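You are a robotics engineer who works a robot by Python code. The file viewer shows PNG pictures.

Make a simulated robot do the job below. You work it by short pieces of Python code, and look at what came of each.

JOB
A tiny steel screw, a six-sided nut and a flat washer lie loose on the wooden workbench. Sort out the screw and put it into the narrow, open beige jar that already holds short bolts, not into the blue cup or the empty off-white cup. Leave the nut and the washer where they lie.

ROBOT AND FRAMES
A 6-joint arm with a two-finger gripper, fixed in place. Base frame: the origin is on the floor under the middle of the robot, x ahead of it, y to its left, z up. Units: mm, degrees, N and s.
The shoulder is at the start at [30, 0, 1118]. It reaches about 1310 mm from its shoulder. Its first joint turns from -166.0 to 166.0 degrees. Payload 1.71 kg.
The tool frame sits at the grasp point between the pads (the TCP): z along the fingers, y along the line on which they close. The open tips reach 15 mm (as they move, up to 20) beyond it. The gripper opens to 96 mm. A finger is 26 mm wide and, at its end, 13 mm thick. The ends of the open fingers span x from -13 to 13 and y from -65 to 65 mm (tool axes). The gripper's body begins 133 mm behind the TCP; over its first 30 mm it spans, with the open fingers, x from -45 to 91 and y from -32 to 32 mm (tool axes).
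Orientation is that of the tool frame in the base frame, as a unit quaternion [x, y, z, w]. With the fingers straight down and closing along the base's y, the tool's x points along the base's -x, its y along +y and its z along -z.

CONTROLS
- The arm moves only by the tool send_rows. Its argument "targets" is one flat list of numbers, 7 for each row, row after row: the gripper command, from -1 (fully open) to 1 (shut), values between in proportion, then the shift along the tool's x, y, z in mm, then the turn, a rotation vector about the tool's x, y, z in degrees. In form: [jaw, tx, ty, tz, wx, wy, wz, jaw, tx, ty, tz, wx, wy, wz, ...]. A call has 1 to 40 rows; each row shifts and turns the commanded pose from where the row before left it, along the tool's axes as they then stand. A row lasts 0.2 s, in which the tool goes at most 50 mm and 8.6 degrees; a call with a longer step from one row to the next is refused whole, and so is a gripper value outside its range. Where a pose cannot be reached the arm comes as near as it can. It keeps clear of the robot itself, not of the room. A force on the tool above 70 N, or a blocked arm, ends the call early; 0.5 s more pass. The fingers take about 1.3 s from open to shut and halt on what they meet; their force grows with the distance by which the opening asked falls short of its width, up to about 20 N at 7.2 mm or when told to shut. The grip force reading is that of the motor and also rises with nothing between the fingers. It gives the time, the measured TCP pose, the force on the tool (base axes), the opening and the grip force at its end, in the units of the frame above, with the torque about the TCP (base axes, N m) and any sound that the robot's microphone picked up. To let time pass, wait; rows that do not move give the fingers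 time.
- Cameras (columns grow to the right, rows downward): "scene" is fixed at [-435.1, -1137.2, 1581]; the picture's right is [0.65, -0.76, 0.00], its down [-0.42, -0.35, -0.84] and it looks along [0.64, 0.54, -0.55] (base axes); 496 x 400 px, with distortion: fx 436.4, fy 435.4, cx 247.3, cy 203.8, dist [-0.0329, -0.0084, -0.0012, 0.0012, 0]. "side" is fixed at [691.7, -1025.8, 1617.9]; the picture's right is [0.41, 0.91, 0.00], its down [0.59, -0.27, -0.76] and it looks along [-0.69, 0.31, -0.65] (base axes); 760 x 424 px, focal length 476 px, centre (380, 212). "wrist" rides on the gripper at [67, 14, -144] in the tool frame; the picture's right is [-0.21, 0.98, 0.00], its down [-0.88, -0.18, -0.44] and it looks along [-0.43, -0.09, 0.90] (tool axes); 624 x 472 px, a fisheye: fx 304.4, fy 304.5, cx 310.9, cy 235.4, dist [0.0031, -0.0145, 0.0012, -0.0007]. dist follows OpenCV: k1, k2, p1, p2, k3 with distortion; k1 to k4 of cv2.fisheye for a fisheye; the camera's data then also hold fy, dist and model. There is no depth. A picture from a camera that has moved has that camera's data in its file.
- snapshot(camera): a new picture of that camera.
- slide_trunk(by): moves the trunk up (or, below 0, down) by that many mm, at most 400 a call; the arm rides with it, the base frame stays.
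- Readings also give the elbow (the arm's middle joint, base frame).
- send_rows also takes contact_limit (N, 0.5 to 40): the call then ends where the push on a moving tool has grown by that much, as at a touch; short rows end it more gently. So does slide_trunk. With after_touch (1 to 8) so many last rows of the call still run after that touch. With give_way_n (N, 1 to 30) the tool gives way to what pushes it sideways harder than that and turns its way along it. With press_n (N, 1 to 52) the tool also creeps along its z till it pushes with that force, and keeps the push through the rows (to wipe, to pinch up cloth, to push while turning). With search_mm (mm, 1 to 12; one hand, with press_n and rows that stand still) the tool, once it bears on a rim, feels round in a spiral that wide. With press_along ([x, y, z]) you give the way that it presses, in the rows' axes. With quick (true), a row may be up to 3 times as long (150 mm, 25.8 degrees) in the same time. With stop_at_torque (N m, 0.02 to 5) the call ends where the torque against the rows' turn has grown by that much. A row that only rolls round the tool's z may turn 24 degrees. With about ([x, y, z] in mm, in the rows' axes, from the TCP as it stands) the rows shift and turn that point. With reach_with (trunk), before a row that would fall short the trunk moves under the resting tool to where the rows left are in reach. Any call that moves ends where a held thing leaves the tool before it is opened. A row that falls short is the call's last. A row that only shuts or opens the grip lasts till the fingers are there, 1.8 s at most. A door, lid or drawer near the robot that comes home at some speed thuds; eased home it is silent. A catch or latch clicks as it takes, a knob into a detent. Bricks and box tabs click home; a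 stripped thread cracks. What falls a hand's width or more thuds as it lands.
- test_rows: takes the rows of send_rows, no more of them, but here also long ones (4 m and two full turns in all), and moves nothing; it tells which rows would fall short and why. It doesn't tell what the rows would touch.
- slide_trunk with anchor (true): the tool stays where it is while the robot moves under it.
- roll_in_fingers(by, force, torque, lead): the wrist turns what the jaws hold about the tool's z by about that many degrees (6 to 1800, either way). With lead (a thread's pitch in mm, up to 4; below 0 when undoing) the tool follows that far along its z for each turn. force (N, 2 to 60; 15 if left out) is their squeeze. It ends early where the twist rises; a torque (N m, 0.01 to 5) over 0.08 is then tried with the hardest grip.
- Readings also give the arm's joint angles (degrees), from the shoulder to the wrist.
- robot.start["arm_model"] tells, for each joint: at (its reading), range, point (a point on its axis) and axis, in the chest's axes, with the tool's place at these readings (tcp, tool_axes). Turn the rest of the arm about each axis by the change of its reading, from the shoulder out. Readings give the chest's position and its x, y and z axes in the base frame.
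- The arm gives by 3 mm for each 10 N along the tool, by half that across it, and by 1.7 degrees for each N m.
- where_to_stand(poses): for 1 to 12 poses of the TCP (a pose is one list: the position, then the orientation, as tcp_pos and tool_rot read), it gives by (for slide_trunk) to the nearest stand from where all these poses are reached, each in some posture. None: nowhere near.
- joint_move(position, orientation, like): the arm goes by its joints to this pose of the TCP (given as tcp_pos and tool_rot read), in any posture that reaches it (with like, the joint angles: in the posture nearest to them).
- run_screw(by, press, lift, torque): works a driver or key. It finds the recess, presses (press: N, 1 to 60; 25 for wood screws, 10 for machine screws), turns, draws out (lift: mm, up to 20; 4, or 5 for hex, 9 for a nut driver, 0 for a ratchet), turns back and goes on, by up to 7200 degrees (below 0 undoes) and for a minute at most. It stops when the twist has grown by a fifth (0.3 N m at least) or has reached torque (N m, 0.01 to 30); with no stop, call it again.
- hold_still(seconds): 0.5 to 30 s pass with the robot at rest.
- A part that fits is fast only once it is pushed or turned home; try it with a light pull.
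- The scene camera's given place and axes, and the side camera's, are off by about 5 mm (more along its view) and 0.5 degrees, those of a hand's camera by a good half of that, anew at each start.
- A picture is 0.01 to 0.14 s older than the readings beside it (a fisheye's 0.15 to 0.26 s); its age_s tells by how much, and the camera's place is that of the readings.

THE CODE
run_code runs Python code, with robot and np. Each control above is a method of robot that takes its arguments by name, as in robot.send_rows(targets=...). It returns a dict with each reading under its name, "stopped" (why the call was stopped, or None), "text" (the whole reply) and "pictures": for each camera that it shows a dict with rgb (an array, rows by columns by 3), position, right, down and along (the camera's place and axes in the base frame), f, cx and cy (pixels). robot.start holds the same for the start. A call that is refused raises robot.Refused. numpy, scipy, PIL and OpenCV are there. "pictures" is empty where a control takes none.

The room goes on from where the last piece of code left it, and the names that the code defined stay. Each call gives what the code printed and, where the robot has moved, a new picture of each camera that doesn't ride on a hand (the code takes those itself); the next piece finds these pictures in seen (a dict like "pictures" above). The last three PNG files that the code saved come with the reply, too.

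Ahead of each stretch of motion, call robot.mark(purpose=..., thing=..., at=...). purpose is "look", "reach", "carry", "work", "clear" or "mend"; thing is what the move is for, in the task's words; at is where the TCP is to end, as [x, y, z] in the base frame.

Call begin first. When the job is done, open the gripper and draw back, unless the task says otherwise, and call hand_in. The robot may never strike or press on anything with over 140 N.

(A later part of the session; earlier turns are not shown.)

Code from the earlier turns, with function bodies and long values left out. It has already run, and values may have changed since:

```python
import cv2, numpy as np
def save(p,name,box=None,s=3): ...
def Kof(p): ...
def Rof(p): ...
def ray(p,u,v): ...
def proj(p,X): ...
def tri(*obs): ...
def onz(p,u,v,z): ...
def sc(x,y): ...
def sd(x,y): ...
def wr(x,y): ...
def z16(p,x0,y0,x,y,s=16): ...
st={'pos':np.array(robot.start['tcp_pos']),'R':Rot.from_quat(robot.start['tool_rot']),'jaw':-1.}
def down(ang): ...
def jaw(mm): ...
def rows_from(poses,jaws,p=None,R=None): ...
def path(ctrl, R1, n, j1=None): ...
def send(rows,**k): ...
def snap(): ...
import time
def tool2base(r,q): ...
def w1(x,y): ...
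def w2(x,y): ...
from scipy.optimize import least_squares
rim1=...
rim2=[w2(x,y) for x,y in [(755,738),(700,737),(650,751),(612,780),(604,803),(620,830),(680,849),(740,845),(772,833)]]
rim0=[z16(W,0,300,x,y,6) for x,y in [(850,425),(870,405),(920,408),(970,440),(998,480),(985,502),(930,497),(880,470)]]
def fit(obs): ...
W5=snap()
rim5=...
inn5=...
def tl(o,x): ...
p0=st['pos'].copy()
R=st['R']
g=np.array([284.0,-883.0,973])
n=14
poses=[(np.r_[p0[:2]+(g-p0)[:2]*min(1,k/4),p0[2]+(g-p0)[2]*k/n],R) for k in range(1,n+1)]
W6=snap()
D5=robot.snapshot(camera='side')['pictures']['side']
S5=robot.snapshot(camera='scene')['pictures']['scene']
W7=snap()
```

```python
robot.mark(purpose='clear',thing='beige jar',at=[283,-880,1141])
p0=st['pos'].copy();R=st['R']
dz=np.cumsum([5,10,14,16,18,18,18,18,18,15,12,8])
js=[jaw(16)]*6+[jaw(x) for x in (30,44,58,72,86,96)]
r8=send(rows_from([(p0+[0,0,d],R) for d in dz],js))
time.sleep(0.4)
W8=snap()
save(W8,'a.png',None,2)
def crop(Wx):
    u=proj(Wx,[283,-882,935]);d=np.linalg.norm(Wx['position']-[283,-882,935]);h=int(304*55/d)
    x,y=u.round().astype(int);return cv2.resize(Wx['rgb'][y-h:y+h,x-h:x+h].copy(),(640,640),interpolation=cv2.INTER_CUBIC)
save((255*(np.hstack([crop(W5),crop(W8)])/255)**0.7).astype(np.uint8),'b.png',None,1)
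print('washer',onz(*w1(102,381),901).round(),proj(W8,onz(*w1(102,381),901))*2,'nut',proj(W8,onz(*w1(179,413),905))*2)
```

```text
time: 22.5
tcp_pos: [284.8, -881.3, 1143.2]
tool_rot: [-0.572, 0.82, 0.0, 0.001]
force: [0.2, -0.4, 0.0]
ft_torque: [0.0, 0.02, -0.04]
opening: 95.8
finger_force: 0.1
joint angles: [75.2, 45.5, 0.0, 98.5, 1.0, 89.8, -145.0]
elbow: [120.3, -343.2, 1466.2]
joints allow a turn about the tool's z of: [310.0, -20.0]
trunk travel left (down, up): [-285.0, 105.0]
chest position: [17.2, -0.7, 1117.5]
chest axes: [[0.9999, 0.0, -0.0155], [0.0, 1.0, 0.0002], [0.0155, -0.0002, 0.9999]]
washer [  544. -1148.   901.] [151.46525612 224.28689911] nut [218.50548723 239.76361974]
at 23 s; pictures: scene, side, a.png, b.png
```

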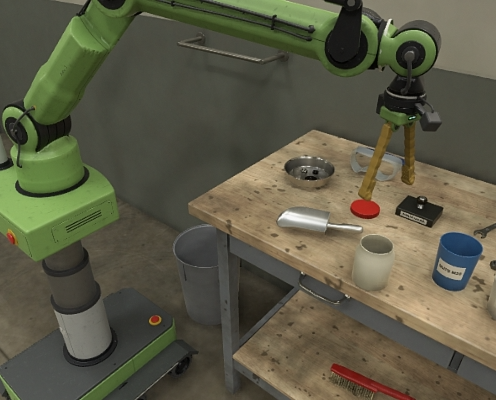

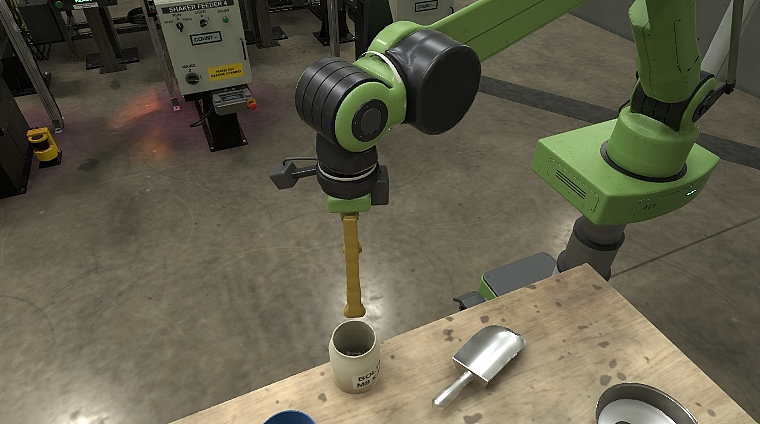

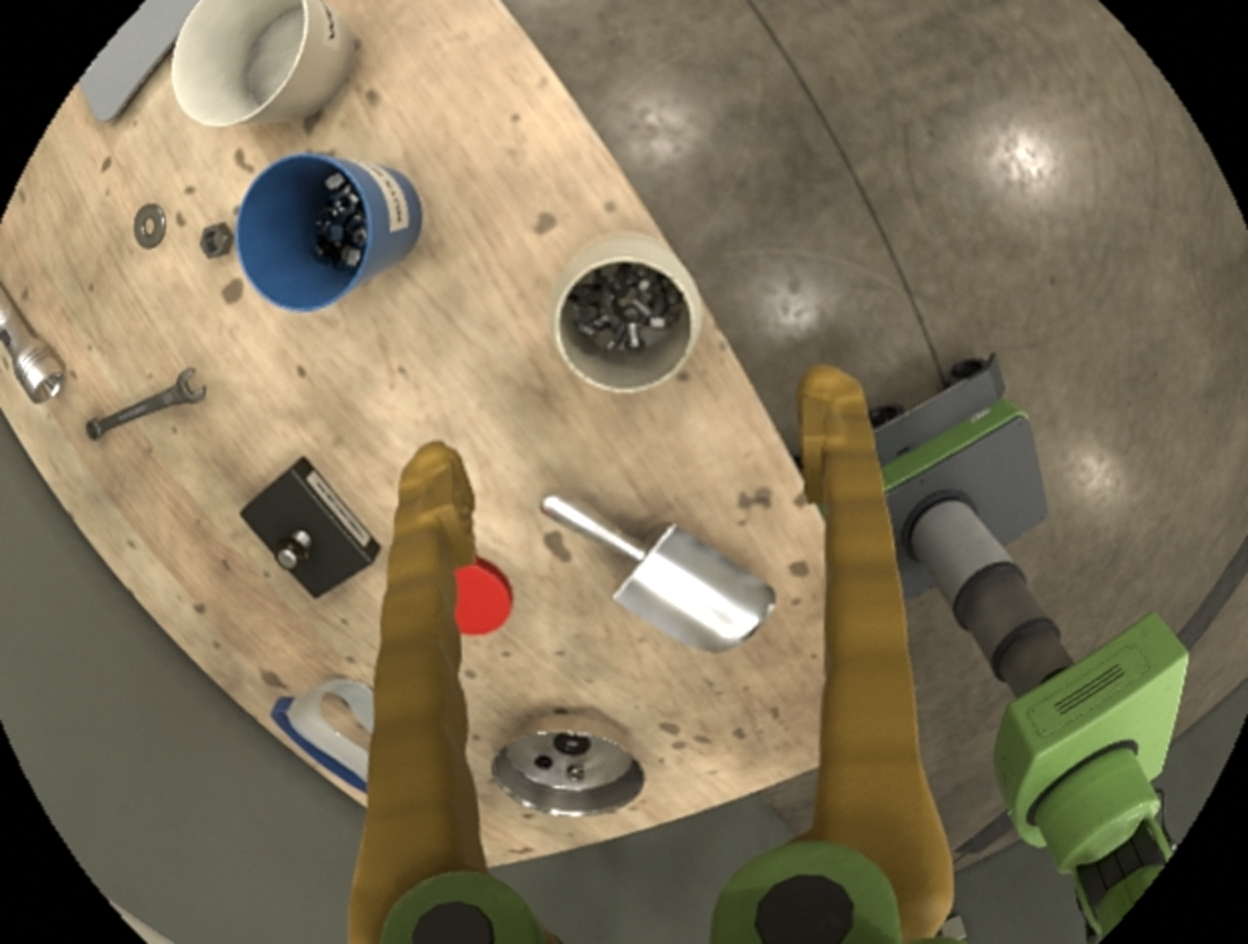

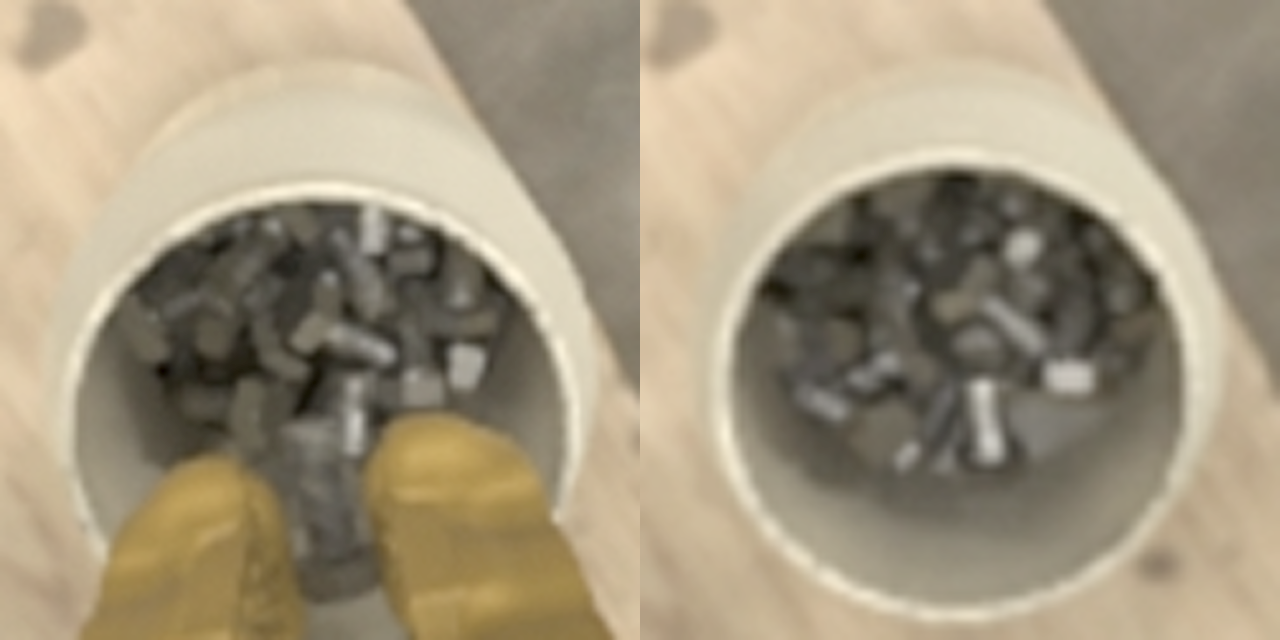

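Request:
hand_in()

```text
Handed in.
```

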